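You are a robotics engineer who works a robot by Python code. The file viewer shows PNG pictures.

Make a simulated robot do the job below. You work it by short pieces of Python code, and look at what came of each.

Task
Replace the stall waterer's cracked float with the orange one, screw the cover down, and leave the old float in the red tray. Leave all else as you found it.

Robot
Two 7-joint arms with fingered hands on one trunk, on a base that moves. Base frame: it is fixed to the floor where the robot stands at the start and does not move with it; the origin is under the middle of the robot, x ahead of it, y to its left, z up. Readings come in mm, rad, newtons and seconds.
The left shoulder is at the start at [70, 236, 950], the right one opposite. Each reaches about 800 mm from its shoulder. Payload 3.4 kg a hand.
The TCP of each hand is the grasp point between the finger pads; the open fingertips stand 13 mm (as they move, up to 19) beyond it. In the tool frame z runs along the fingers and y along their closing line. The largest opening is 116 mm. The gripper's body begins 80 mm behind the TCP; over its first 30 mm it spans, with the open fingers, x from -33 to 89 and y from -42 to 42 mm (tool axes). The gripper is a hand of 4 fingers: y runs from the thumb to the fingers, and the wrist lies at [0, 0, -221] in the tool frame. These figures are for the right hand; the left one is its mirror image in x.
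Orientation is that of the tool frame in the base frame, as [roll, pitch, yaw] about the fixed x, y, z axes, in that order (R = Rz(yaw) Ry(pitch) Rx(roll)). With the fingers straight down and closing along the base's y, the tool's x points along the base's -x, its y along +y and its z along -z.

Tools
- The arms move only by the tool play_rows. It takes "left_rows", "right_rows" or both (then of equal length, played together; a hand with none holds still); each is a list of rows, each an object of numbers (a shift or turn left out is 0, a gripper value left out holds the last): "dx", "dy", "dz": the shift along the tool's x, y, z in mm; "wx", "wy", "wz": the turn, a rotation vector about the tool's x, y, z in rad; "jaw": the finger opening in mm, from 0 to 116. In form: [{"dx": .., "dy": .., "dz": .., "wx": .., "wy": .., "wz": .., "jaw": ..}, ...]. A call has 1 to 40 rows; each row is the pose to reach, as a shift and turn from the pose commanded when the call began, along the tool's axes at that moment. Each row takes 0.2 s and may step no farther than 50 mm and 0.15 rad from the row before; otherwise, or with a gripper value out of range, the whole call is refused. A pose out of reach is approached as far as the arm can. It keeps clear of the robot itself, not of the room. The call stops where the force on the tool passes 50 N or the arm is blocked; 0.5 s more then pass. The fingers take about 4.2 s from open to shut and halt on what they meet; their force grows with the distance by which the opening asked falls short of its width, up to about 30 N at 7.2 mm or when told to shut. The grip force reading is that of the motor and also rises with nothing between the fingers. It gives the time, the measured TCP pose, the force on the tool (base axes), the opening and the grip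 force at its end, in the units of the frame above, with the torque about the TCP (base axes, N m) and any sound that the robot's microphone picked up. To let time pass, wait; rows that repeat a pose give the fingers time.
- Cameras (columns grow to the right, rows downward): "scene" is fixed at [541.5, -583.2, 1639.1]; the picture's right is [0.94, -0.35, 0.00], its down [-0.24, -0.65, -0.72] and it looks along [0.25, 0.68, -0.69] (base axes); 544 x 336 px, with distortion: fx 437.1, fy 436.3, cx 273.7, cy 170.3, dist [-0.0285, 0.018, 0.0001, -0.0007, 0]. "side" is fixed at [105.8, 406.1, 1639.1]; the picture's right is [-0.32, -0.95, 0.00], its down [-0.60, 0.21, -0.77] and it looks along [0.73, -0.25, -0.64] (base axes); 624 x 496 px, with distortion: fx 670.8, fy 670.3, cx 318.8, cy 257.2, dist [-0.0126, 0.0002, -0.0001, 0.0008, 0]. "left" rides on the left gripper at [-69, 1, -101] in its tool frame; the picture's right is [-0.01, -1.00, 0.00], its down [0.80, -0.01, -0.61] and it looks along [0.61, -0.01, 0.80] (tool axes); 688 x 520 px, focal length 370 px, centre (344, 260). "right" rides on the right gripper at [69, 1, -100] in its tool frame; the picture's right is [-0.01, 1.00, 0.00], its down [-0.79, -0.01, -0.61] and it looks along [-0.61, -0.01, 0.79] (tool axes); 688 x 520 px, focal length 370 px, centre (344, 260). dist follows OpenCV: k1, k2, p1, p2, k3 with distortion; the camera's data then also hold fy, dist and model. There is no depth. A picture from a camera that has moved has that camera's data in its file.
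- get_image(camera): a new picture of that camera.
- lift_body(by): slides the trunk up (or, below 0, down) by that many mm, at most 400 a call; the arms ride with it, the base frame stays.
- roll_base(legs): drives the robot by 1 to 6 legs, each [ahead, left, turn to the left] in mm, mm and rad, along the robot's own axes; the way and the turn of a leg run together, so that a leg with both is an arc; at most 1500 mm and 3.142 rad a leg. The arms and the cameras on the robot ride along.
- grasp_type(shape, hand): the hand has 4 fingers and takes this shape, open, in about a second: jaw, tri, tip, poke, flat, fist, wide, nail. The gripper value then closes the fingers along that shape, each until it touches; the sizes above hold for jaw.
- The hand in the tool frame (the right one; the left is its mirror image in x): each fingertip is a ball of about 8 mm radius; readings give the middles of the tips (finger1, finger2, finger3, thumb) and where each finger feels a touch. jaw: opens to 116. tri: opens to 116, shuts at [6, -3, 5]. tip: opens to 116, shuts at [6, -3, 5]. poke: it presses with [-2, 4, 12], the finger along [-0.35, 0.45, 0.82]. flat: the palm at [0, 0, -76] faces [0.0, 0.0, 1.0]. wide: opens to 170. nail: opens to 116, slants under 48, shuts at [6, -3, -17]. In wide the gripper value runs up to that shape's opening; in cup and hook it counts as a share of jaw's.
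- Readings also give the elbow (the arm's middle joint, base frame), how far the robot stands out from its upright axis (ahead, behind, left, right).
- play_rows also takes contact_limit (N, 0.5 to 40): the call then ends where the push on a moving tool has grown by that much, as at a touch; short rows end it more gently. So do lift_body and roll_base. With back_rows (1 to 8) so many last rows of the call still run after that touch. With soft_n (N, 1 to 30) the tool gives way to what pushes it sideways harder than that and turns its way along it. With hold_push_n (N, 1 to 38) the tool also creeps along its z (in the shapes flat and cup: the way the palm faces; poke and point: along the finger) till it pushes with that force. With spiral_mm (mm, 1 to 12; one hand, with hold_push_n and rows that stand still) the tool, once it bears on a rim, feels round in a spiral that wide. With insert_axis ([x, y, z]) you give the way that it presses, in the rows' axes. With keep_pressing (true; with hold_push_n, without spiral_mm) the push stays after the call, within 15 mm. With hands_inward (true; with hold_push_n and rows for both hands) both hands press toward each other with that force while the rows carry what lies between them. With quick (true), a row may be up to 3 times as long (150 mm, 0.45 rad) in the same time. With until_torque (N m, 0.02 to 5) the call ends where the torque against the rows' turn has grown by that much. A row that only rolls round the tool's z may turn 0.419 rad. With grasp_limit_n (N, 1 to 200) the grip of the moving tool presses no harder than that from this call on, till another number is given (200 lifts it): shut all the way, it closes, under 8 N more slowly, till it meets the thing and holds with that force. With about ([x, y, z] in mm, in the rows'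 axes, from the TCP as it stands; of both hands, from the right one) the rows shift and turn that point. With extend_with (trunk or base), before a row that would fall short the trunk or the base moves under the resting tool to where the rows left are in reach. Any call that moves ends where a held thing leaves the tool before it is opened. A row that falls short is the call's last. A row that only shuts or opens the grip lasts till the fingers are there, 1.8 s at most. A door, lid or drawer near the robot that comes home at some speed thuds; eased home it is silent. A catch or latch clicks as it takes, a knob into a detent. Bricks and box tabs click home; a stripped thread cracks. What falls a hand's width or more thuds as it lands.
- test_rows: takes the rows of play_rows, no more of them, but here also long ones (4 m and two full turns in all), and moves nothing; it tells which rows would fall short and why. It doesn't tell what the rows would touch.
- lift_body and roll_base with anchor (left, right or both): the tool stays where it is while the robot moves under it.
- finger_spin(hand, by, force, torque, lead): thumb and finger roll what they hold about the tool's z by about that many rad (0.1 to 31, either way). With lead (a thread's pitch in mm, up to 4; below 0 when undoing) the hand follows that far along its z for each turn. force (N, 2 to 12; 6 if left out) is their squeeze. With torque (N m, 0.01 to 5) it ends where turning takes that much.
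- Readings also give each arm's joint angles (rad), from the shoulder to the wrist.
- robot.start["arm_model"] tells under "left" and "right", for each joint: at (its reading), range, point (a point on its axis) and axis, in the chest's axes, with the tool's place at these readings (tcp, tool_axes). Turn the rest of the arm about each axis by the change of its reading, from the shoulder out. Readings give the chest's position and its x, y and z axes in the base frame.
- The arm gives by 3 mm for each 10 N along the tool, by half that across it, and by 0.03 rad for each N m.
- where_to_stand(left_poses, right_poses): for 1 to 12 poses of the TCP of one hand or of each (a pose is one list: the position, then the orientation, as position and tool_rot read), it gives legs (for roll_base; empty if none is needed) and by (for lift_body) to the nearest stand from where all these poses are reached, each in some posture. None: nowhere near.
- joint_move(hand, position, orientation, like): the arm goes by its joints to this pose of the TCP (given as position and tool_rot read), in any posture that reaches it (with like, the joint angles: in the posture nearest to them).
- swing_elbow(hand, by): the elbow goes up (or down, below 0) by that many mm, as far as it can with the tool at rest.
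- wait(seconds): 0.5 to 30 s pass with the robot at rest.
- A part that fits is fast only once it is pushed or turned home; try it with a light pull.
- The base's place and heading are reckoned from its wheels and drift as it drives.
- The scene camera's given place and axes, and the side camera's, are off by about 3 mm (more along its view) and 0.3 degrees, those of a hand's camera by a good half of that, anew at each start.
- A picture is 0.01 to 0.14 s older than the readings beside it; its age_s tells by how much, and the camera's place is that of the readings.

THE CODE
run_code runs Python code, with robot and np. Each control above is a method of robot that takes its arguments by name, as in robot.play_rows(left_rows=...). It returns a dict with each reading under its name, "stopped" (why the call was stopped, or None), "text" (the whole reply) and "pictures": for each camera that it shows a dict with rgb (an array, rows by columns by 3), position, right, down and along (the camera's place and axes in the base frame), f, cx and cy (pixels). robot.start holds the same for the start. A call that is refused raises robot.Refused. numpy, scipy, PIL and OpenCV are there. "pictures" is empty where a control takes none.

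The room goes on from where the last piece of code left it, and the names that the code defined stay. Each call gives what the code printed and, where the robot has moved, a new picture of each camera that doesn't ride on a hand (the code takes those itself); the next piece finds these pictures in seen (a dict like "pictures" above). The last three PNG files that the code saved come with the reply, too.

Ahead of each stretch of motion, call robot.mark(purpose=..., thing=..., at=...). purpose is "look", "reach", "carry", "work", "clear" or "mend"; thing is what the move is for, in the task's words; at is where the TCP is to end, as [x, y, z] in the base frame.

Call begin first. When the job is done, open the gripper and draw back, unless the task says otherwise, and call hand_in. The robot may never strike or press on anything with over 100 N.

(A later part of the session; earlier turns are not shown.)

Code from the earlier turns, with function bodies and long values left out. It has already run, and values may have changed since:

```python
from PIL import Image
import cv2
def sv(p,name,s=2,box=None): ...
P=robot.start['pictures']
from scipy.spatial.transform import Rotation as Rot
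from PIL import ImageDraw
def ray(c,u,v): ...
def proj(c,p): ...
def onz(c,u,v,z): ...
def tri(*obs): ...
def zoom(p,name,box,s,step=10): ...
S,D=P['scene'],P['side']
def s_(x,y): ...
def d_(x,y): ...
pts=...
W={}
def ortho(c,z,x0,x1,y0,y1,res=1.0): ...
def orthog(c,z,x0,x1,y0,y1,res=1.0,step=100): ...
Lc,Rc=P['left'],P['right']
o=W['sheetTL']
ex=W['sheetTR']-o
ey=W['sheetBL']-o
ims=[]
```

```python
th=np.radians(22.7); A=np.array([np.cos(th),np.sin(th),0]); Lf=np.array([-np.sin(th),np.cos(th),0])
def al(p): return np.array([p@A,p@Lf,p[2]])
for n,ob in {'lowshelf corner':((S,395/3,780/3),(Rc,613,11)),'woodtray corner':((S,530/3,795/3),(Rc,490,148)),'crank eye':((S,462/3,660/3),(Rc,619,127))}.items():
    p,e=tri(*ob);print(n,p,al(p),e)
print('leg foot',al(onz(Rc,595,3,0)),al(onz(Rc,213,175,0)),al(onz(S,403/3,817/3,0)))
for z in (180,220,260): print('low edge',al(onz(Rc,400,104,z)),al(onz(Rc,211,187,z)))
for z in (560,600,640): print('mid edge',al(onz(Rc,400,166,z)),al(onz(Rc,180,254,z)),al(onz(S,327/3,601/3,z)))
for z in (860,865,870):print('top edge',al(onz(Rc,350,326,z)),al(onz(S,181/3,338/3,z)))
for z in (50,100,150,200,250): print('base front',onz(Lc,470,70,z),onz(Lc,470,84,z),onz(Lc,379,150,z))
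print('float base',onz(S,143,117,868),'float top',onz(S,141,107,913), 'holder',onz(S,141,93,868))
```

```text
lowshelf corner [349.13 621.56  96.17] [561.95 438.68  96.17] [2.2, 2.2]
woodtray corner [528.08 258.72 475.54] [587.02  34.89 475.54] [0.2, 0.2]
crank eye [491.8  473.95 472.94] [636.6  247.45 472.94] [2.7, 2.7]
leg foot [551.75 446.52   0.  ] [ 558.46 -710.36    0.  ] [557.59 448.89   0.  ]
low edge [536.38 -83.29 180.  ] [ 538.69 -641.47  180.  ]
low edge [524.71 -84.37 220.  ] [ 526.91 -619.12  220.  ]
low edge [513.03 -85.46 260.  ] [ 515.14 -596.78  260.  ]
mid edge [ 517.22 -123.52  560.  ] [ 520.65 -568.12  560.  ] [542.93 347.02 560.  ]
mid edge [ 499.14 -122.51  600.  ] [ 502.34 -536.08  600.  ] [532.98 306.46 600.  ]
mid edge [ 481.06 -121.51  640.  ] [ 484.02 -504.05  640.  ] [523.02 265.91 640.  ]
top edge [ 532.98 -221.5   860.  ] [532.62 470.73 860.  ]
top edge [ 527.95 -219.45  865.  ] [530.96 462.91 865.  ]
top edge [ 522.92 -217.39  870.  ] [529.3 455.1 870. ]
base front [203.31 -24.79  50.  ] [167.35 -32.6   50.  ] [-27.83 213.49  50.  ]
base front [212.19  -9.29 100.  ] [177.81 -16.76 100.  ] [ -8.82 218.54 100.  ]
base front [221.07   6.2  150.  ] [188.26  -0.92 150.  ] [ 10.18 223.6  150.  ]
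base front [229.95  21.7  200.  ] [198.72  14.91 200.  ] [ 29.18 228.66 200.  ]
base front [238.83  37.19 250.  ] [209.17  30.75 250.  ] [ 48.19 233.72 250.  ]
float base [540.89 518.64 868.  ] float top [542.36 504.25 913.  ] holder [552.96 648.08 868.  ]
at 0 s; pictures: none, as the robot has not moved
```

```python
for z in (120,160,200,240): print(z,'estop',onz(Lc,426,115,z),'btn',onz(Lc,523.7,115.7,z),'L',onz(Lc,388,125,z),'R',onz(Lc,557,125,z),'rear',onz(Lc,412,233,z),'front',onz(Lc,470,79,z))
AM=robot.start['arm_model']
def fk(h,q):
    m=AM[h];R=np.eye(3);t=np.zeros(3);pts=[]
    for i in range(7):
        p=np.array(m['point'][i]);ax=np.array(m['axis'][i]);ax=ax/np.linalg.norm(ax)
        pts.append(R@p+t)
        Ri=Rot.from_rotvec(ax*(q[i]-m['at'][i])).as_matrix()
        t=t+R@(p-Ri@p);R=R@Ri
    return R@np.array(m['tcp'])+t,R@np.array(m['tool_axes']).T,pts
def Rdown(yaw): # yaw (deg) of the tool's -x axis
    return Rot.from_euler('z',yaw,degrees=True).as_matrix()@np.diag([-1.,1,-1])
def eul(R): return Rot.from_matrix(R).as_euler('xyz')
def B(a,l,z): return A*a+Lf*l+np.array([0,0,z])
for q4 in (0.035,.1,.2,.3,.5,.7,.9):
    q=np.array(AM['left']['at']);q[3]=q4;p=fk('left',q)[2];print(q4,np.linalg.norm(p[5]-p[1]))
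def pose(p,y): return [float(x) for x in list(p)+list(eul(Rdown(y)))]
r=robot.where_to_stand(left_poses=[pose(B(863,-36,985),30),pose(B(850,330,890),20),pose(B(700,300,940),-60),pose(B(865,-70,940),-60),pose(B(865,-70,1060),-60)],
  right_poses=[pose(B(797,-44,980),30),pose(B(865,-70,940),120),pose(B(865,-70,1060),120),pose(B(646,-503,940),120)])
print(r['text'])
```

```text
120 estop [100.68  95.57 120.  ] btn [ 101.49 -179.    120.  ] L [ 72.05 199.85 120.  ] R [  76.81 -281.75  120.  ] rear [-293.76   86.87  120.  ] front [194.21  -7.77 120.  ]
160 estop [112.08 104.28 160.  ] btn [ 112.86 -160.04  160.  ] L [ 84.52 204.67 160.  ] R [  89.1  -258.95  160.  ] rear [-267.63   95.9   160.  ] front [202.12   4.8  160.  ]
200 estop [123.48 112.99 200.  ] btn [ 124.23 -141.08  200.  ] L [ 96.99 209.49 200.  ] R [ 101.39 -236.16  200.  ] rear [-241.51  104.94  200.  ] front [210.02  17.37 200.  ]
240 estop [134.88 121.71 240.  ] btn [ 135.6  -122.12  240.  ] L [109.45 214.31 240.  ] R [ 113.68 -213.36  240.  ] rear [-215.39  113.98  240.  ] front [217.93  29.94 240.  ]
0.035 577.9718009042756
0.1 579.2018606076808
0.2 579.9026920221932
0.3 579.157920087906
0.5 573.3427098491165
0.7 561.8148127860576
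0.9 544.690422053703
legs: None
by: None
at 0 s; pictures: scene, side
```

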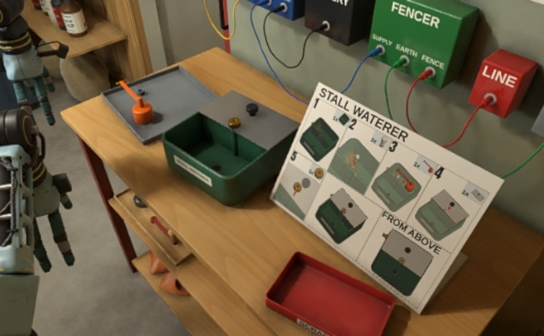

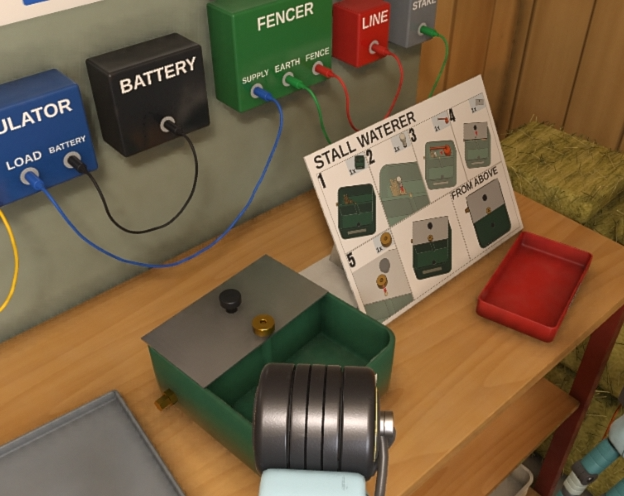

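```python
from scipy.optimize import least_squares
def ik(h,p,R,q0,w=0.5):
    rg=np.array(AM[h]['range']);lo,hi=rg[:,0]+.03,rg[:,1]-.03
    q0=np.clip(q0,lo+1e-3,hi-1e-3)
    def f(q):
        pp,RR,_=fk(h,q); return np.r_[pp-p,300*Rot.from_matrix(RR@R.T).as_rotvec(),w*(q-q0)]
    s=least_squares(f,q0,bounds=(lo,hi));return s.x,np.linalg.norm(s.fun[:6])
def chk(h,p,yaw,ch,hd,q0):
    Rc_=Rot.from_euler('z',hd,degrees=True).as_matrix()
    q,e=ik(h,Rc_.T@(p-ch),Rc_.T@Rdown(yaw),q0); el=Rc_@fk(h,q)[2][3]+ch
    print(h,al(p),yaw,'q',q,'err %.1f'%e,'elbow',al(el)); return q
ch=B(310,-55,1230)
q=np.array(AM['left']['at'])
for p,y in [(B(650,272,1200),22.7),(B(650,272,1090),22.7),(B(863,-36,985),30),(B(863,-36,1060),30),(B(850,330,890),20),(B(700,300,940),-60),(B(865,-70,1060),-60),(B(865,-70,940),-60)]: q=chk('left',p,y,ch,22.7,q)
q=np.array(AM['right']['at'])
for p,y in [(B(660,-59,1200),22.7),(B(660,-59,1032),22.7),(B(797,-44,980),30),(B(865,-70,1060),120),(B(865,-70,940),120),(B(646,-503,940),120)]: q=chk('right',p,y,ch,22.7,q)
Rh=Rot.from_euler('z',22.7,degrees=True).as_matrix()
def rel(p,y): return pose(Rh.T@(p-ch)+np.array([1.8,.9,950.6]),y-22.7)
for h,p,y in [('left',B(863,-36,985),30),('left',B(865,-70,940),-60),('left',B(865,-70,1060),-60),('left',B(850,330,890),20),('right',B(865,-70,940),120),('right',B(646,-503,940),120)]:
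    print(h,al(p),robot.where_to_stand(**{h+'_poses':[rel(p,y)]})['text'].replace('\n',' '))
```

```text
left [ 650.  272. 1200.] 22.7 q [ 0.16  2.1   0.26  2.07 -0.9   1.65 -1.01] err 0.0 elbow [ 382.61  411.96 1378.32]
left [ 650.  272. 1090.] 22.7 q [ 0.14  1.99  0.01  2.26 -1.15  1.42 -0.94] err 0.0 elbow [ 391.29  429.72 1345.17]
left [863. -36. 985.] 30 q [-1.12  2.54  1.03  1.78 -1.28  1.02 -0.41] err 123.4 elbow [ 599.5   315.64 1321.3 ]
left [ 863.  -36. 1060.] 30 q [-1.12  2.54  1.19  1.72 -1.24  1.2  -0.43] err 110.3 elbow [ 598.75  313.94 1325.57]
left [850. 330. 890.] 20 q [-1.12  2.54  0.27  1.29 -0.71  0.81 -1.54] err 12.6 elbow [ 596.47  329.47 1305.63]
left [700. 300. 940.] -60 q [-0.54  2.31 -0.01  2.05 -1.16  0.76 -2.51] err 0.0 elbow [ 497.25  382.56 1373.49]
left [ 865.  -70. 1060.] -60 q [-1.12  2.54  1.2   1.75 -1.25  1.16 -1.95] err 133.8 elbow [ 598.66  313.81 1325.94]
left [865. -70. 940.] -60 q [-1.12  2.54  0.96  1.85 -1.32  0.89 -1.93] err 159.5 elbow [ 599.67  316.53 1319.54]
right [ 660.  -59. 1200.] 22.7 q [ 1.99  0.32 -1.39  1.76  2.03 -1.78 -0.05] err 0.0 elbow [ 620.86 -351.39 1344.87]
right [ 660.  -59. 1032.] 22.7 q [ 1.74  0.36 -1.65  1.97  1.71 -1.49  0.03] err 0.0 elbow [ 640.43 -362.47 1273.44]
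right [797. -44. 980.] 30 q [ 1.62  0.17 -1.72  1.34  1.65 -1.44 -0.53] err 0.0 elbow [ 652.47 -309.82 1238.22]
right [ 865.  -70. 1060.] 120 q [ 1.7   0.08 -1.61  0.97  1.69 -1.62 -2.38] err 0.0 elbow [ 651.05 -286.48 1263.5 ]
right [865. -70. 940.] 120 q [ 1.5   0.07 -1.71  0.95  1.6  -1.42 -2.39] err 0.0 elbow [ 652.1  -283.35 1207.33]
right [ 646. -503.  940.] 120 q [ 1.46  1.76 -1.7   2.06  1.48 -1.36 -2.96] err 0.0 elbow [ 355.41 -566.18 1228.49]
left [863. -36. 985.] legs: [[75.0, 0.0, 0.0]] by: 0.0
left [865. -70. 940.] legs: [[75.0, -75.0, 0.0]] by: 0.0
left [ 865.  -70. 1060.] legs: [[75.0, -75.0, 0.0]] by: 0.0
left [850. 330. 890.] legs: [[75.0, 0.0, 0.0]] by: 0.0
right [865. -70. 940.] legs: [[75.0, 75.0, 0.0]] by: 0.0
right [ 646. -503.  940.] legs: [] by: 0.0
at 0 s; pictures: scene, side
```

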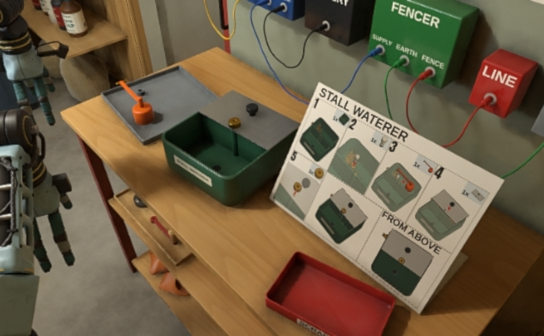

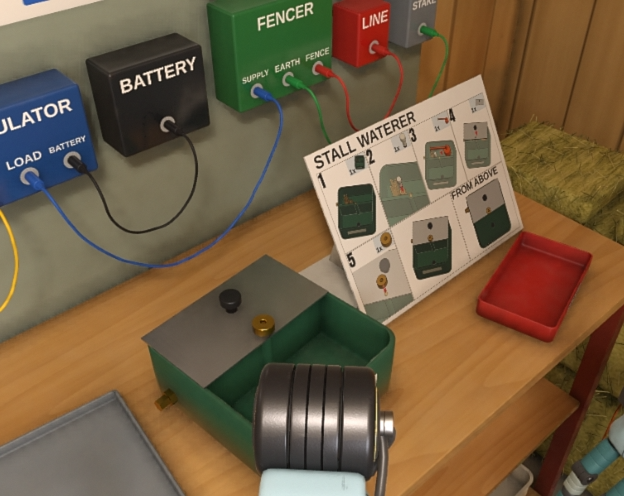

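```python
ST=dict(robot.start)
def upd(r):
    for k,v in r.items():
        if k!='pictures': ST[k]=v
    return r
def cur(h): return np.array(ST[h+'_position'],float),Rot.from_euler('xyz',ST[h+'_tool_rot']).as_matrix()
def mkrow(p0,R0,p,R,jaw=None):
    d=R0.T@(np.array(p)-p0);w=Rot.from_matrix(R0.T@R).as_rotvec()
    r=dict(zip(['dx','dy','dz','wx','wy','wz'],[float(x) for x in np.r_[d,w]]))
    if jaw is not None:r['jaw']=float(jaw)
    return r
p0,R0=cur('right')
for p,y in [(B(865,-70,940),120),(B(865,-70,1060),120),(B(865,-30,940),120),(B(880,-20,940),120),(B(900,-20,940),120)]:
    t=rel(p,y)
    print(al(p),np.linalg.norm(np.array(t[:3])+[0,0,221]-[70,-236,950.6]),robot.test_rows(right_rows=[mkrow(p0,R0,t[:3],Rdown(y-22.7))])['text'])
```

```text
[865. -70. 940.] 539.4208468348252 every row is in reach
right fingertips at the last pose, as now bent (base frame): [[493.0, -41.0, 656.0], [488.0, -3.0, 656.0], [619.0, 14.0, 656.0], [624.0, -24.0, 656.0]]
[ 865.  -70. 1060.] 537.4149700185137 every row is in reach
right fingertips at the last pose, as now bent (base frame): [[493.0, -41.0, 776.0], [488.0, -3.0, 776.0], [619.0, 13.0, 776.0], [624.0, -24.0, 776.0]]
[865. -30. 940.] 557.0698789200508 every row is in reach
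right fingertips at the last pose, as now bent (base frame): [[493.0, -1.0, 656.0], [488.0, 37.0, 656.0], [619.0, 54.0, 656.0], [624.0, 16.0, 656.0]]
[880. -20. 940.] 574.8859452100044 every row is in reach
right fingertips at the last pose, as now bent (base frame): [[508.0, 9.0, 656.0], [503.0, 47.0, 656.0], [634.0, 64.0, 656.0], [639.0, 26.0, 656.0]]
[900. -20. 940.] 592.4237081684022 right hand would fall short: row 1 (row 1: joint 2 at its end (1 is at the shoulder); short by 19.0 mm and 0.07 rad; no clear posture reaches the last pose from here; it does with the base 100.0 mm ahead and 0.0 to the left; it does with the tool turned by [0.07, -0.524, 0.0] rad about the base axes; with extend_with the robot looks for a place from which the rows are in reach)
right fingertips at the last pose, as now bent (base frame): [[528.0, 9.0, 656.0], [523.0, 47.0, 656.0], [654.0, 64.0, 656.0], [659.0, 26.0, 656.0]]
at 0 s; pictures: scene, side
```

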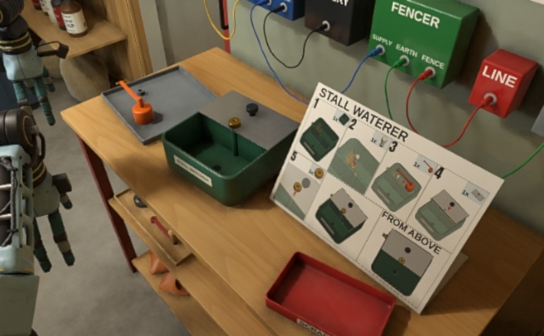

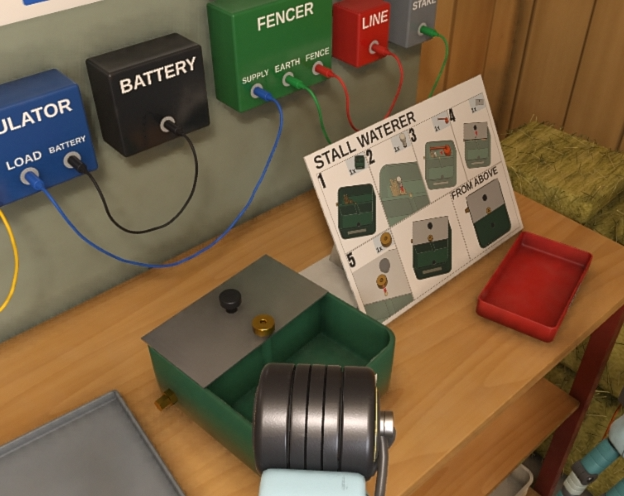

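```python
def show(h=None):
    for k in ([h] if h else ['left','right']):
        print(k,'p',np.array(ST[k+'_position']),'al',al(np.array(ST[k+'_position'])),'rot',ST[k+'_tool_rot'],'F',ST[k+'_wrist_force'],'T',ST[k+'_wrist_torque'],'open',ST[k+'_opening'],'grip',ST[k+'_grip_force'],'q',ST[k+'_joint angles'],'elbow',al(np.array(ST[k+'_elbow'])))
    print('t',ST['t'],'stopped',ST['stopped'],'chest',ST['chest position'])
robot.mark(purpose='reach',thing="stall waterer's cover nut",at=[float(x) for x in B(660,-49,1032)])
r=upd(robot.lift_body(by=270,anchor='both')); print(r['text'])
```

```text
t: 4.8
left_position: [337.4, 328.4, 1088.7]
left_tool_rot: [-3.14, -0.004, -3.141]
left_wrist_force: [0.2, -0.1, -0.7]
left_wrist_torque: [0.0, 0.01, -0.01]
left_opening: 116.1
left_grip_force: 0.1
left_shape: jaw
left_fingertips: [[-19.2, 65.7, 4.3], [19.0, 66.3, 5.2], [18.2, -66.6, 4.8], [-18.9, -65.9, 4.6]]
left_joint angles: [0.197, 1.929, 0.023, 2.272, -1.155, 1.515, -0.913]
left_elbow: [77.5, 491.2, 1319.3]
right_position: [348.2, -3.3, 1032.3]
right_tool_rot: [-3.14, -0.001, 3.141]
right_wrist_force: [-0.1, -0.6, -0.8]
right_wrist_torque: [0.03, -0.02, -0.01]
right_opening: 115.9
right_grip_force: 0.1
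right_shape: jaw
right_fingertips: [[18.0, 65.7, 4.8], [-19.2, 65.9, 5.3], [-18.7, -66.2, 5.4], [18.8, -65.6, 4.2]]
right_joint angles: [1.759, 0.367, -1.621, 1.99, 1.738, -1.517, 0.044]
right_elbow: [329.4, -307.8, 1265.2]
trunk travel left (down, up): [-726.0, 214.0]
robot x, y, heading: [1.8, 1.6, 0.0]
stands out: [434.0, 263.0, 569.0, 359.0]
chest position: [2.7, 1.4, 1217.1]
chest axes: [[1.0, 0.0, -0.0021], [0.0, 1.0, -0.0012], [0.0021, 0.0012, 1.0]]
at 5 s; pictures: scene, side
```

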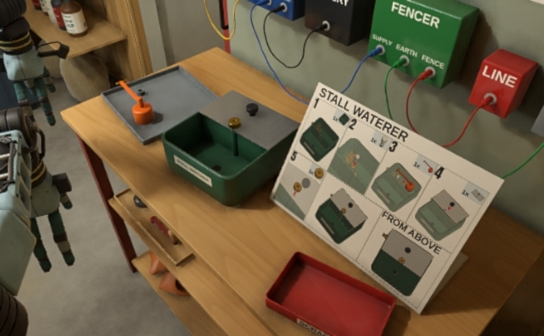

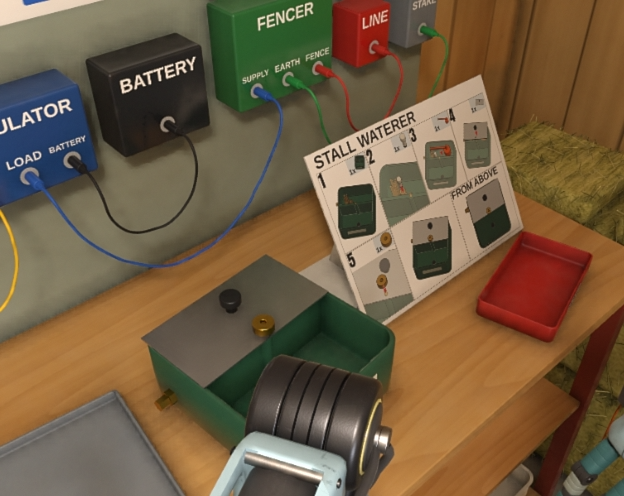

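```python
print('sack',al(onz(S,88,98,0)))
tg=B(312,-45,0)[:2]-np.array([1.8,1.6]); hh=th/2
bd=np.array([[np.cos(hh),np.sin(hh)],[-np.sin(hh),np.cos(hh)]])@tg/(np.sin(hh)/hh);print(bd)
r=upd(robot.roll_base(legs=[[float(bd[0]),float(bd[1]),float(th)]])); show(); print(ST['robot x, y, heading'])
def pic(c): return robot.get_image(camera=c)['pictures'][c]
L1,R1=pic('left'),pic('right')
zoom(L1,'a.png',(0,0,688,520),2,50);zoom(R1,'b.png',(0,0,688,520),2,50)
```

```text
sack [1020.55 1847.46    0.  ]
[314.73  16.17]
left p [ 495.3  494.  1090. ] al [ 647.57  264.59 1090.  ] rot [-3.14, -0.003, -2.785] F [-0.5, 0.8, -1.4] T [0.05, -0.02, 0.03] open 116.1 grip 0.2 q [0.201, 1.929, 0.023, 2.274, -1.154, 1.517, -0.911] elbow [ 393.83  437.73 1318.7 ]
right p [ 621.1  188.6 1031. ] al [ 645.77  -65.7  1031.  ] rot [-3.139, -0.001, -2.787] F [-0.2, -0.2, 0.0] T [0.0, 0.02, 0.0] open 115.9 grip 0.0 q [1.759, 0.368, -1.62, 1.991, 1.74, -1.517, 0.044] elbow [ 616.58 -370.76 1265.1 ]
t 11.4 stopped stopped in leg 1: the robot was blocked (the scanner: something stands in the base's way); the commanded pose is now the measured one chest [296.5, 71.1, 1216.0]
[295.2, 68.5, 0.358]
at 11 s; pictures: scene, side, a.png, b.png
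```

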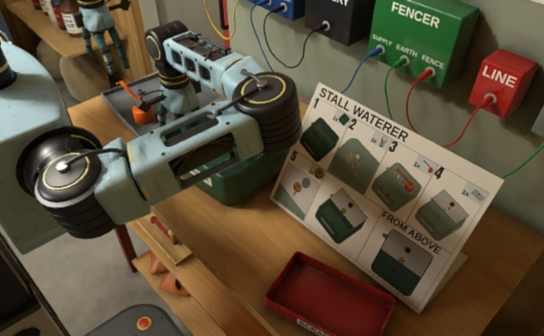

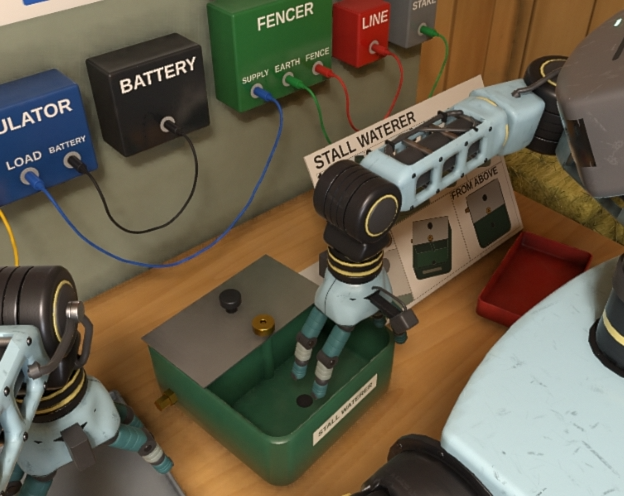

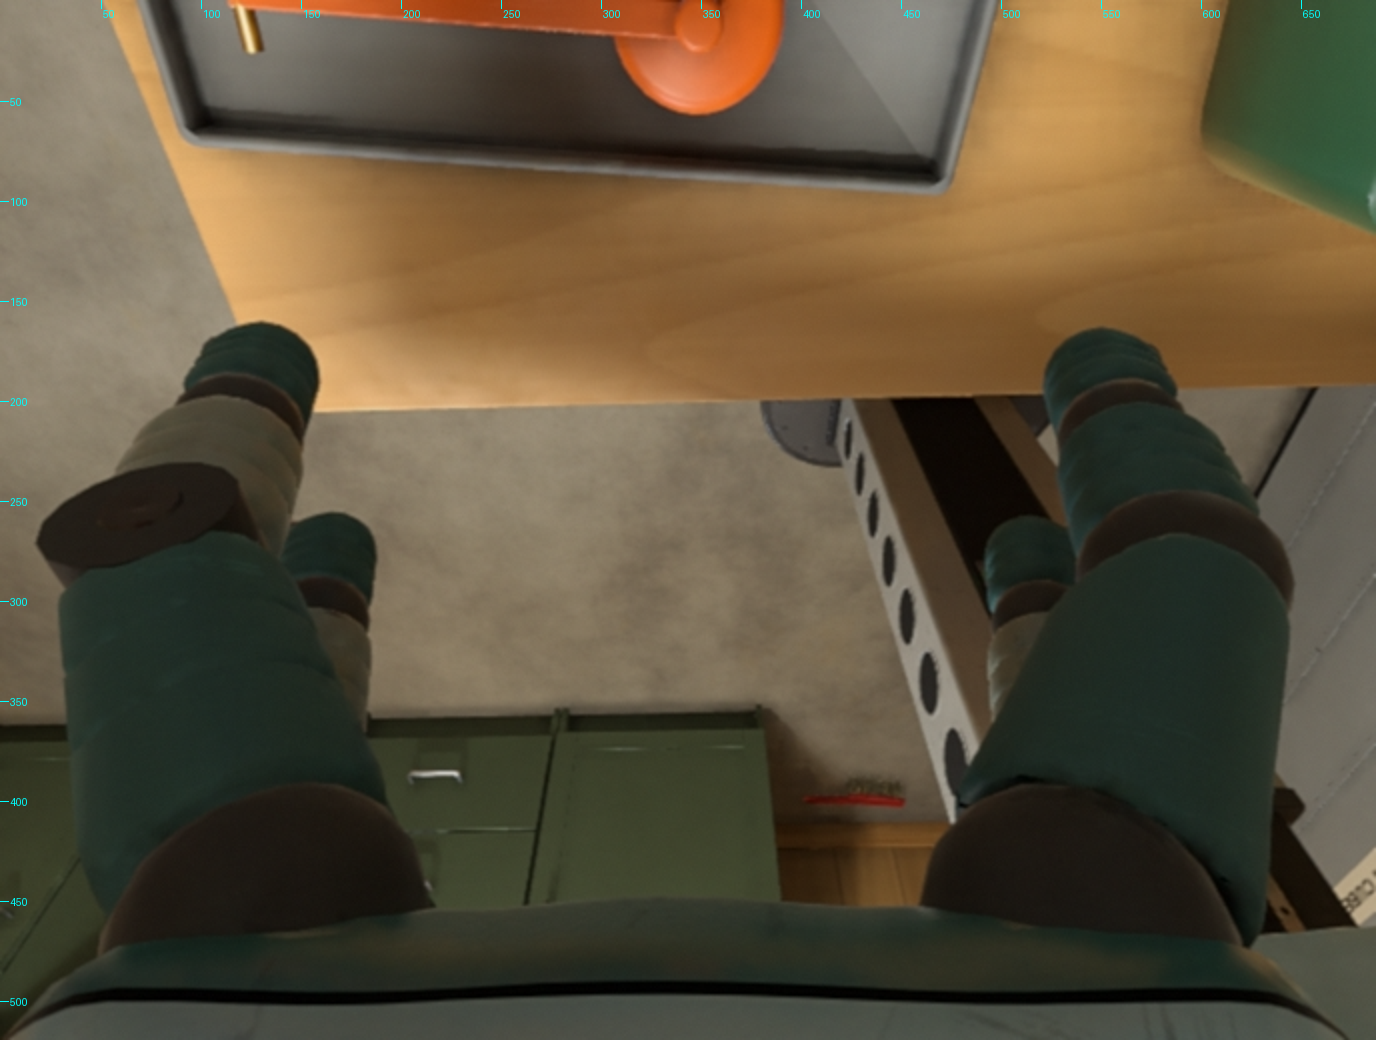

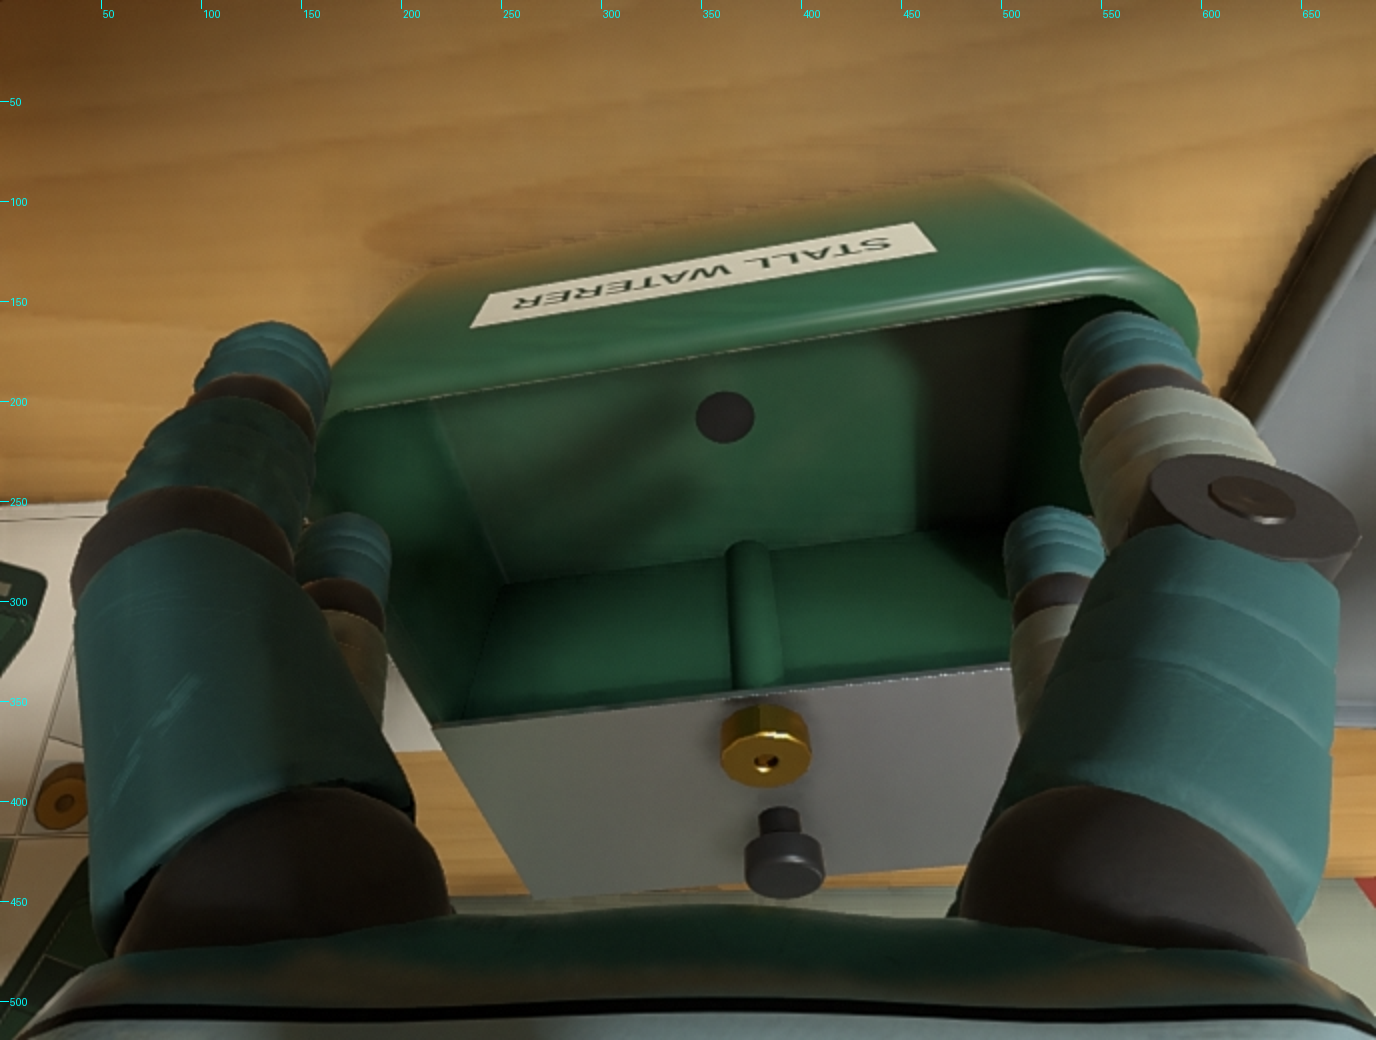

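```python
for k in ('nut','knob','cFR','cBR'): print(k,proj(R1,W[k]))
zoom(R1,'a.png',(340,330,430,460),9,10)
r=upd(robot.grasp_type(shape='tip',hand='right')); print(r['right_fingertips'],r['right_opening']); show('right')
```

```text
nut [387.09 379.34]
knob [396.5 436.9]
cFR [220.38 360.84]
cBR [271.42 449.39]
[[18.0, 65.7, 4.8], [-19.2, 65.9, 5.3], [-18.7, -66.2, 5.4], [18.8, -65.6, 4.2]] 115.9
right p [ 621.1  188.6 1031. ] al [ 645.77  -65.7  1031.  ] rot [-3.139, -0.001, -2.787] F [0.4, -0.7, -0.3] T [0.01, 0.0, 0.03] open 115.9 grip 0.0 q [1.759, 0.368, -1.62, 1.991, 1.74, -1.517, 0.044] elbow [ 616.58 -370.76 1265.1 ]
t 12.3 stopped None chest [296.5, 71.1, 1216.0]
at 12 s; pictures: scene, side, a.png
```

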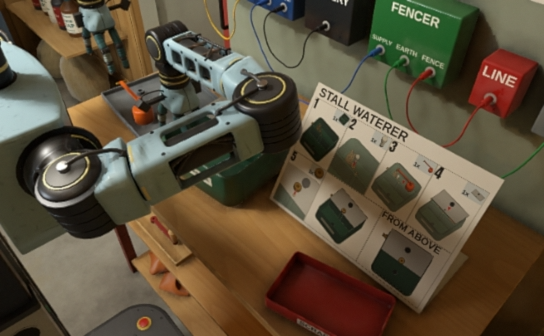

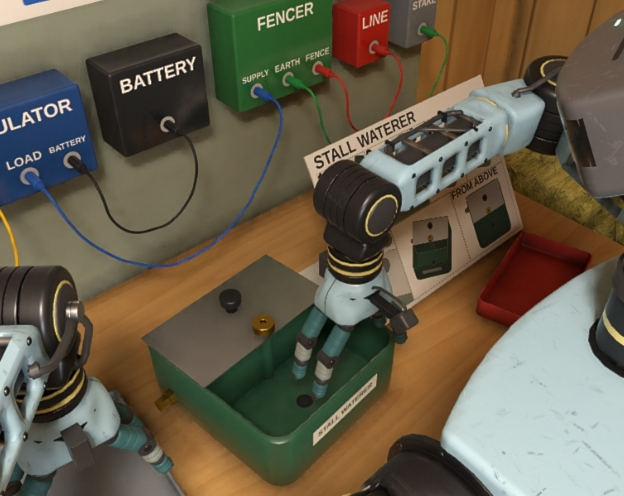

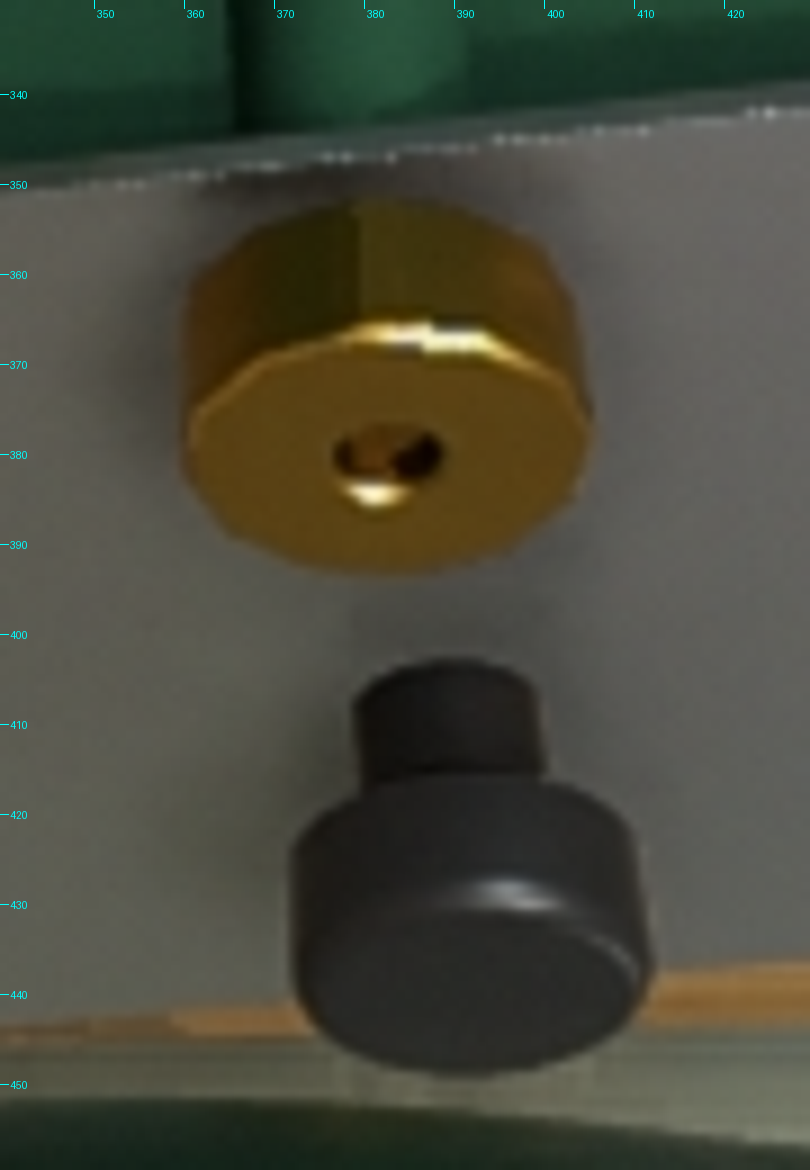

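```python
from scipy.spatial.transform import Slerp
def path_rows(h,wps,R=None,jaw=None,v=200,n=None,rad=40,rs=(0,1),js=(0,1)):
    p0,R0=cur(h); R=R0 if R is None else R
    pts=[p0]+[np.array(w,float) for w in wps]
    cv=[pts[0]]
    for i in range(1,len(pts)-1):
        a,b,c=pts[i-1:i+2]; la,lc=np.linalg.norm(a-b),np.linalg.norm(c-b)
        u=b+(a-b)/la*min(rad,la/2); w=b+(c-b)/lc*min(rad,lc/2)
        cv+=[(1-t)**2*u+2*t*(1-t)*b+t*t*w for t in np.linspace(0,1,12)]
    cv=np.array(cv+[pts[-1]]); s=np.r_[0,np.cumsum(np.linalg.norm(np.diff(cv,axis=0),axis=1)+1e-9)]
    w=Rot.from_matrix(R0.T@R).as_rotvec(); ang=np.linalg.norm(w)
    j0=min(116,max(0,ST[h+'_opening']))
    if n is None: n=int(min(40,max(2,np.ceil(s[-1]/(v*.2)*1.3),np.ceil(ang/(rs[1]-rs[0])/.145*1.3), 0 if jaw is None else np.ceil(abs(jaw-j0)/5.5))))
    t=np.arange(1,n+1)/n; k=.22
    f=np.where(t<k,t*t/(2*k),np.where(t>1-k,1-k-(1-t)**2/(2*k),t-k/2))/(1-k)
    rows=[]
    for ti,fi in zip(t,f):
        p=np.array([np.interp(fi*s[-1],s,cv[:,j]) for j in range(3)])
        g=np.clip((fi-rs[0])/(rs[1]-rs[0]),0,1)
        jj=None if jaw is None else j0+(jaw-j0)*np.clip((ti-js[0])/(js[1]-js[0]),0,1)
        rows.append(mkrow(p0,R0,p,R0@Rot.from_rotvec(w*g).as_matrix(),jj))
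    return rows
def go(h,wps,R=None,jaw=None,v=200,n=None,rad=40,rs=(0,1),js=(0,1),test=False,**kw):
    rows=path_rows(h,wps,R,jaw,v,n,rad,rs,js)
    if test: print(len(rows),robot.test_rows(**{h+'_rows':rows})['text']); return
    r=upd(robot.play_rows(**{h+'_rows':rows},**kw)); show(h); extra(r); return r
def extra(r):
    for k in r:
        if k not in robot.start: print('  ',k,':',r[k])
def mark(p,t,at): robot.mark(purpose=p,thing=t,at=[float(x) for x in at])
n1=onz(R1,382.8,381,979.5);print(n1)
Rn=Rdown(30)
tgt=n1-Rn@np.array([6,-3,0]);tgt[2]=1015
mark('reach',"cover's nut",[tgt[0],tgt[1],979])
r=go('right',[tgt+[-15,-8,12],tgt],Rn,jaw=48,v=120); print(r['right_fingertips'],r['pictures'].keys())
R2=pic('right');zoom(R2,'a.png',(0,0,688,520),2,50)
```

```text
[755.49 265.66 979.5 ]
right p [ 759.4  270.  1017.7] al [ 804.77  -43.97 1017.7 ] rot [-3.14, 0.002, -2.615] F [0.1, -0.7, -0.2] T [0.03, -0.02, 0.0] open 48.4 grip 0.1 q [1.67, 0.103, -1.641, 1.227, 1.681, -1.546, -0.621] elbow [ 628.84 -298.71 1242.  ]
t 16.1 stopped None chest [296.8, 71.6, 1216.1]
   right joints allow a turn about the tool's z of : [3.665, -2.269]
   stops so far : 1
[[19.1, 30.4, 3.9], [-18.8, 31.4, 4.1], [-18.7, -31.3, 4.6], [18.9, -31.7, 4.0]] dict_keys([])
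at 16 s; pictures: scene, side, a.png
```

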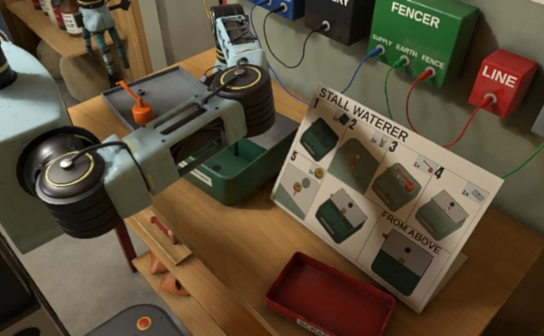

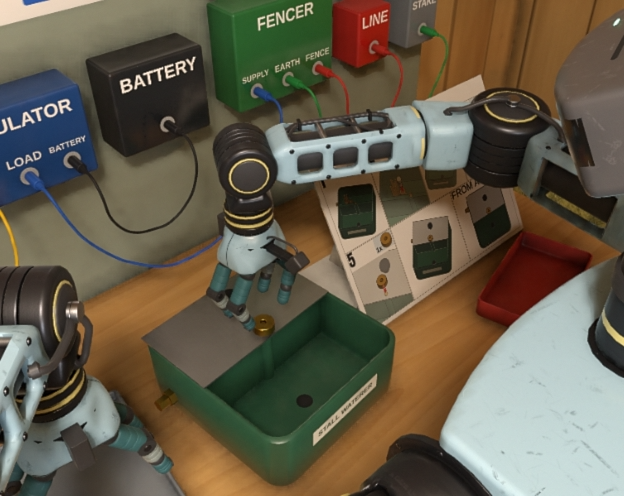

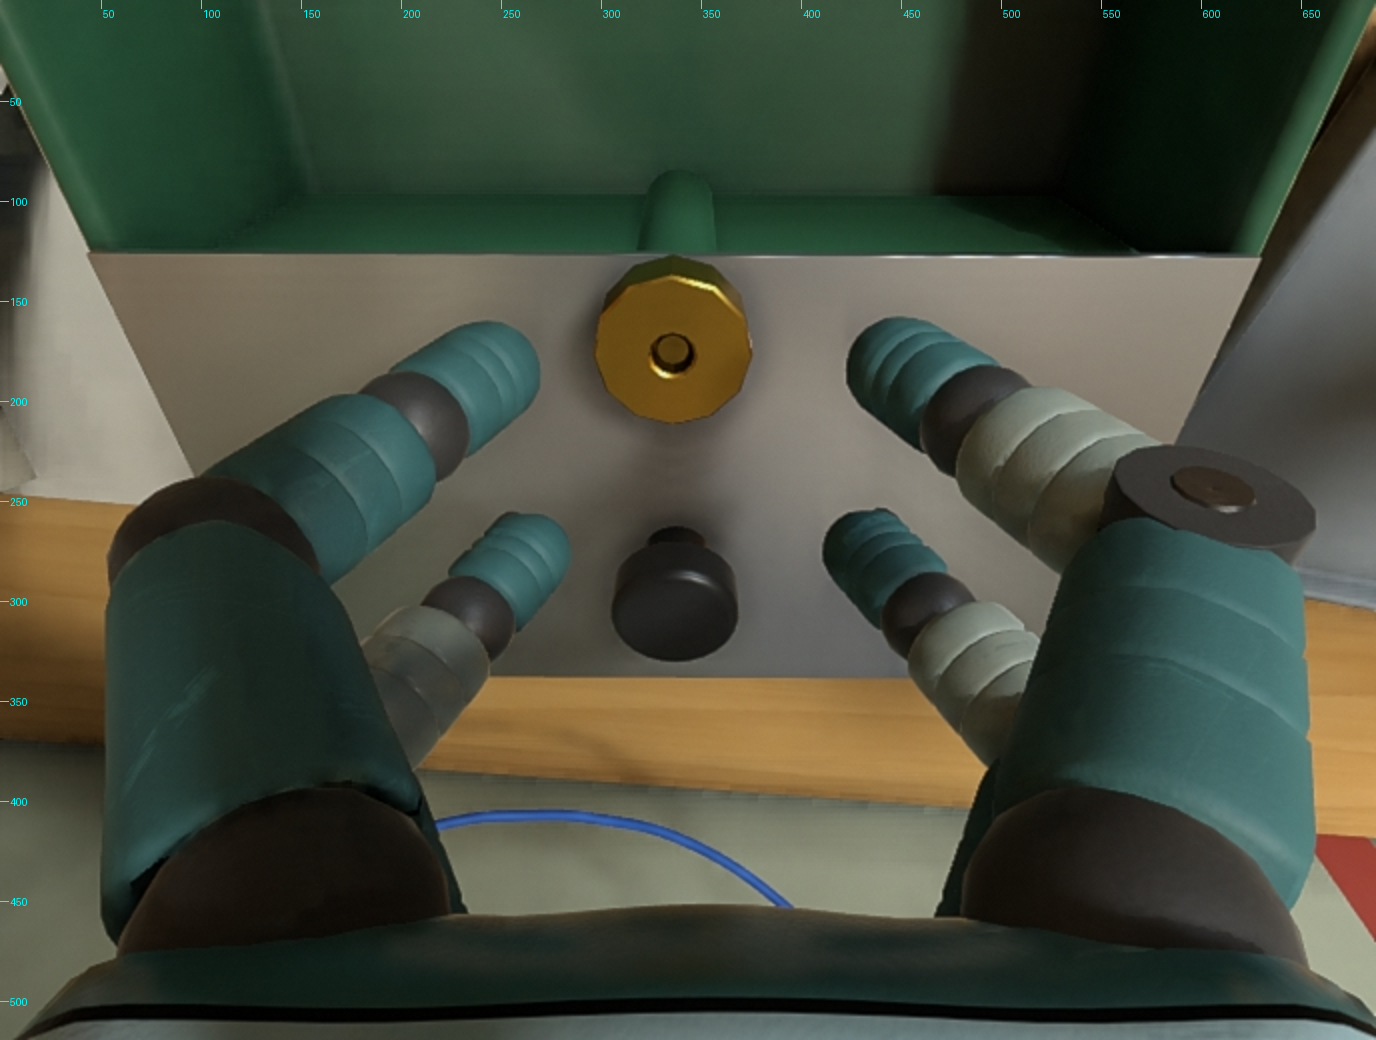

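```python
zoom(R2,'a.png',(285,115,390,225),9,10);zoom(R2,'b.png',(295,250,380,345),9,10)
print('nut',tri((R1,382.8,381),(R2,336,177)))
print('FR',tri((R1,217.5,364),(R2,44.5,127)))
print('knob',tri((R1,392.2,439.5),(R2,337.3,308)))
print(Rot.from_euler('xyz',ST['right_tool_rot']).as_matrix().T@(R2['position']-ST['right_position']))
```

```text
nut (array([756.57, 265.43, 978.91]), [0.7, 0.7])
FR (array([803.9 , 153.17, 960.94]), [1.2, 1.2])
knob (array([813.55, 297.57, 987.12]), [0.5, 0.5])
[ 68.49   0.68 -99.74]
at 16 s; pictures: a.png, b.png
```

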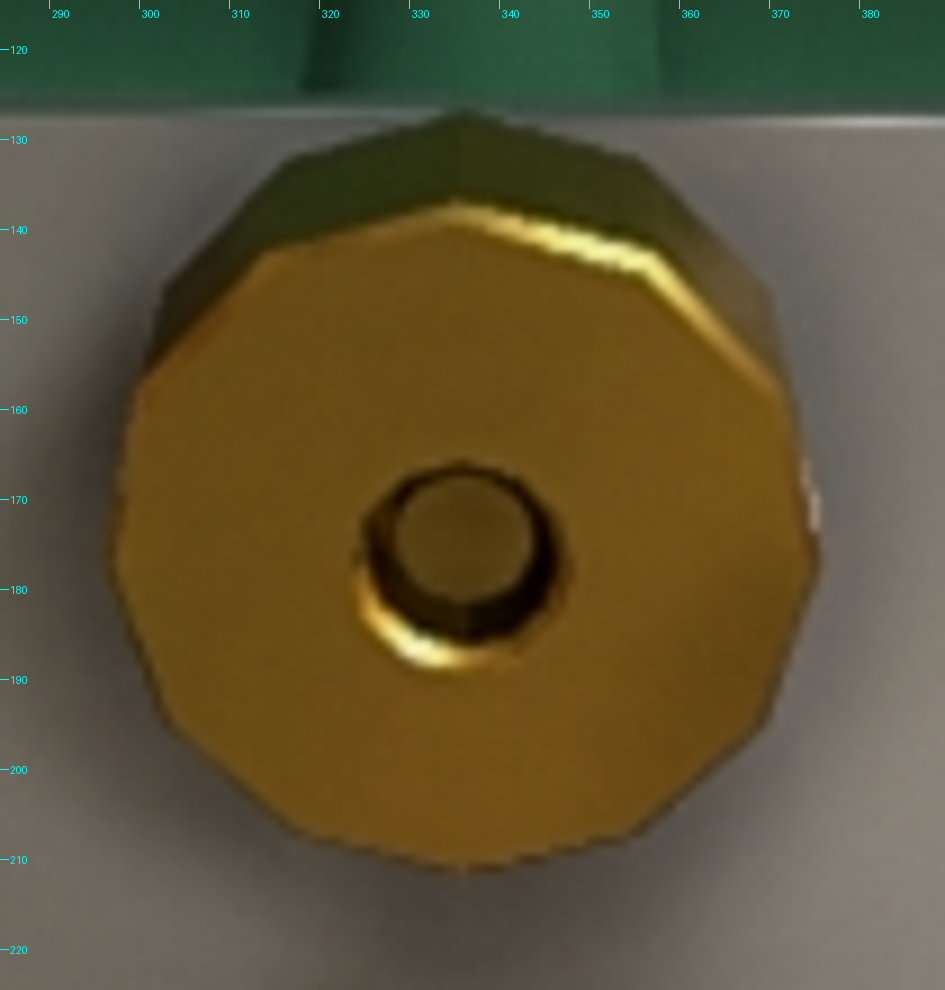

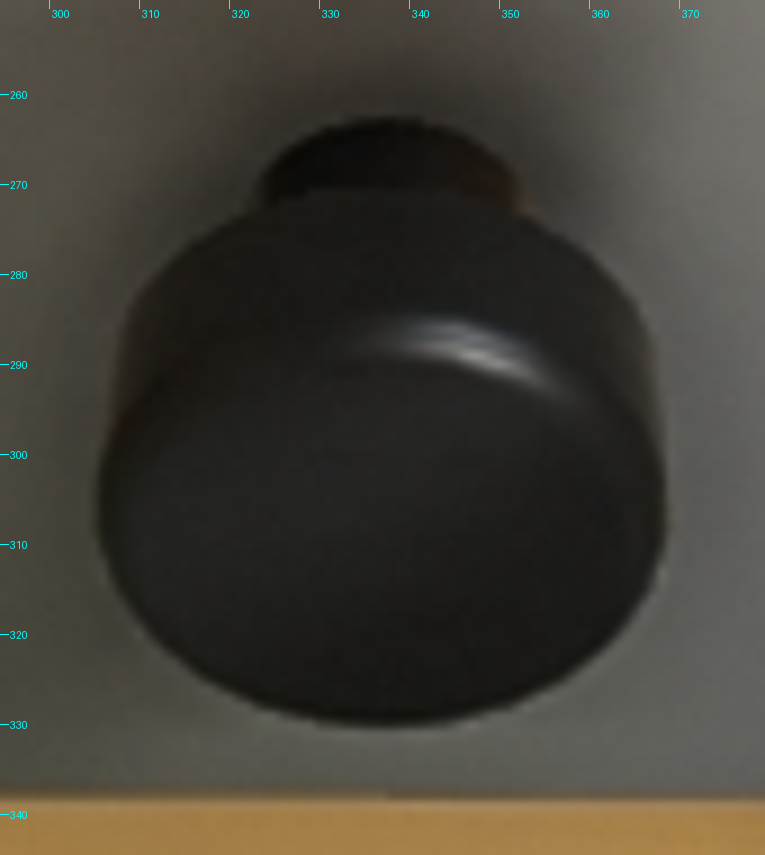

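```python
def over(c,name,pts=(),circ=(),lines=(),box=(0,0,688,520),s=2,h=None,step=50):
    zoom(c,name,box,s,step); im=Image.open(name); d=ImageDraw.Draw(im)
    f=lambda p:tuple((proj(c,p)-box[:2]+.5)*s)
    for p in pts:
        x,y=f(p); d.line([x-6,y,x+6,y],fill='red'); d.line([x,y-6,x,y+6],fill='red')
    for p,rr in circ: d.line([f(np.array(p)+[rr*np.cos(t),rr*np.sin(t),0]) for t in np.linspace(0,6.284,40)],fill='magenta')
    for l in lines: d.line([f(p) for p in l],fill='yellow')
    if h:
        p0,R0=cur(h)
        for t in ST[h+'_fingertips']:
            p=p0+R0@np.array(t); v=p-c['position']; v/=np.linalg.norm(v); e1=np.cross(v,[0,0,1]);e1/=np.linalg.norm(e1);e2=np.cross(v,e1)
            d.line([f(p+8*(e1*np.cos(a)+e2*np.sin(a))) for a in np.linspace(0,6.284,40)],fill='lime')
    im.save(name)
NUT=onz(R2,336.2,177,979);print(NUT)
KN=onz(R2,337.3,308,987);print(KN)
CFR=onz(R2,44.5,127,960);CFL=onz(R2,630,129,960);print(CFR,CFL,np.linalg.norm(CFR-CFL),np.degrees(np.arctan2(*(CFL-CFR)[[1,0]]))-90,(CFR+CFL)/2)
over(R2,'a.png',circ=[(NUT,15),(NUT-[0,0,12],15),(KN,14),(KN-[0,0,13],14),(KN-[0,0,27],7.5)],box=(200,110,490,350),s=4,h='right')
```

```text
[756.79 264.87 979.  ]
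[813.86 297.17 987.  ]
[805.57 151.42 960.  ] [684.5  365.63 960.  ] 246.05799651518169 29.47663059308084 [745.04 258.53 960.  ]
at 16 s; pictures: a.png
```

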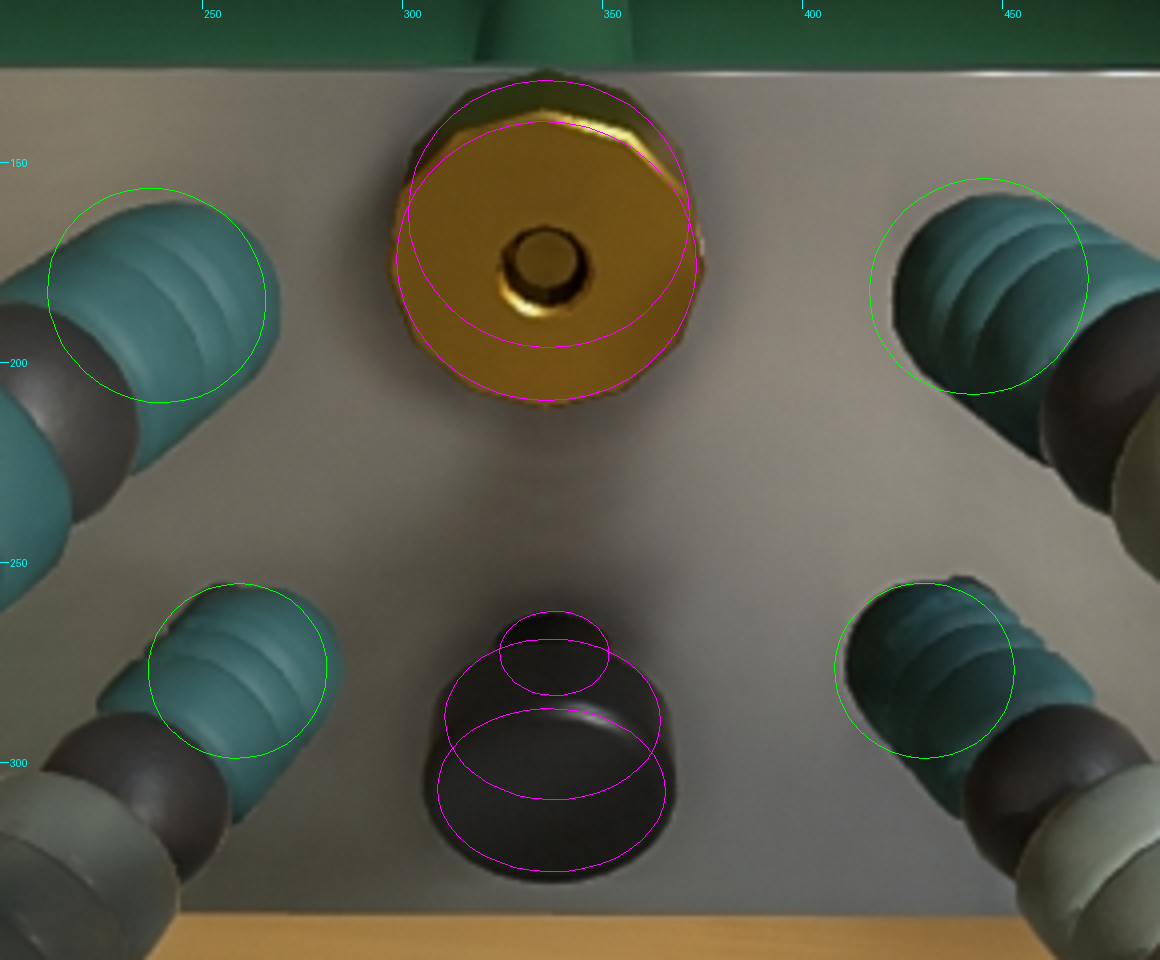

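```python
def screw_rows(h,ang,pend=None,dz=0,jaw=None,step=.36,fz=None):
    p0,R0=cur(h); n=int(max(2,np.ceil(abs(ang)/step)+1))
    w=np.r_[.5,np.ones(n-2),.5] if n>2 else np.ones(2); f=np.cumsum(w)/w.sum()
    d=np.array([0,0,dz]) if pend is None else R0.T@(np.array(pend)-p0)
    rows=[]
    for x in f:
        y=x if fz is None else fz(x)
        r={'dx':float(d[0]*x),'dy':float(d[1]*x),'dz':float(d[2]*y),'wz':float(ang*x)}
        if jaw is not None:r['jaw']=float(jaw)
        rows.append(r)
    return rows
def play(h,rows,**kw):
    r=upd(robot.play_rows(**{h+'_rows':rows},**kw)); show(h); extra(r); print('  tips',r[h+'_fingertips']); return r
NC=np.array([757.0,263.6,978.0])
mark('reach',"cover's nut",NC)
rows=screw_rows('right',np.pi,NC,jaw=28,step=.145,fz=lambda x:x**2)
r=play('right',rows)
R3=pic('right');over(R3,'a.png',circ=[(NUT,15.6),(NUT-[0,0,12],15.6)],box=(200,110,490,350),s=4,h='right',step=10)
```

```text
right p [756.6 262.3 977. ] al [799.22 -49.99 977.  ] rot [-3.138, 0.003, 0.52] F [1.0, 1.0, 3.0] T [-0.02, -0.01, -0.01] open 27.5 grip 0.2 q [1.682, 0.115, -1.787, 1.267, 1.742, -1.408, 2.532] elbow [ 630.14 -303.37 1241.3 ]
t 21.2 stopped None chest [295.4, 71.2, 1218.9]
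   right_touch : [[19.5, 24.2, 14.5], [-14.8, 23.7, 14.1], [-14.0, -24.0, 14.2], None]
   right joints allow a turn about the tool's z of : [0.524, -5.411]
   stops so far : 1
  tips [[18.6, 21.7, 4.7], [-18.8, 21.6, 4.5], [-19.1, -22.3, 5.0], [18.7, -22.2, 5.4]]
at 21 s; pictures: scene, side, a.png
```

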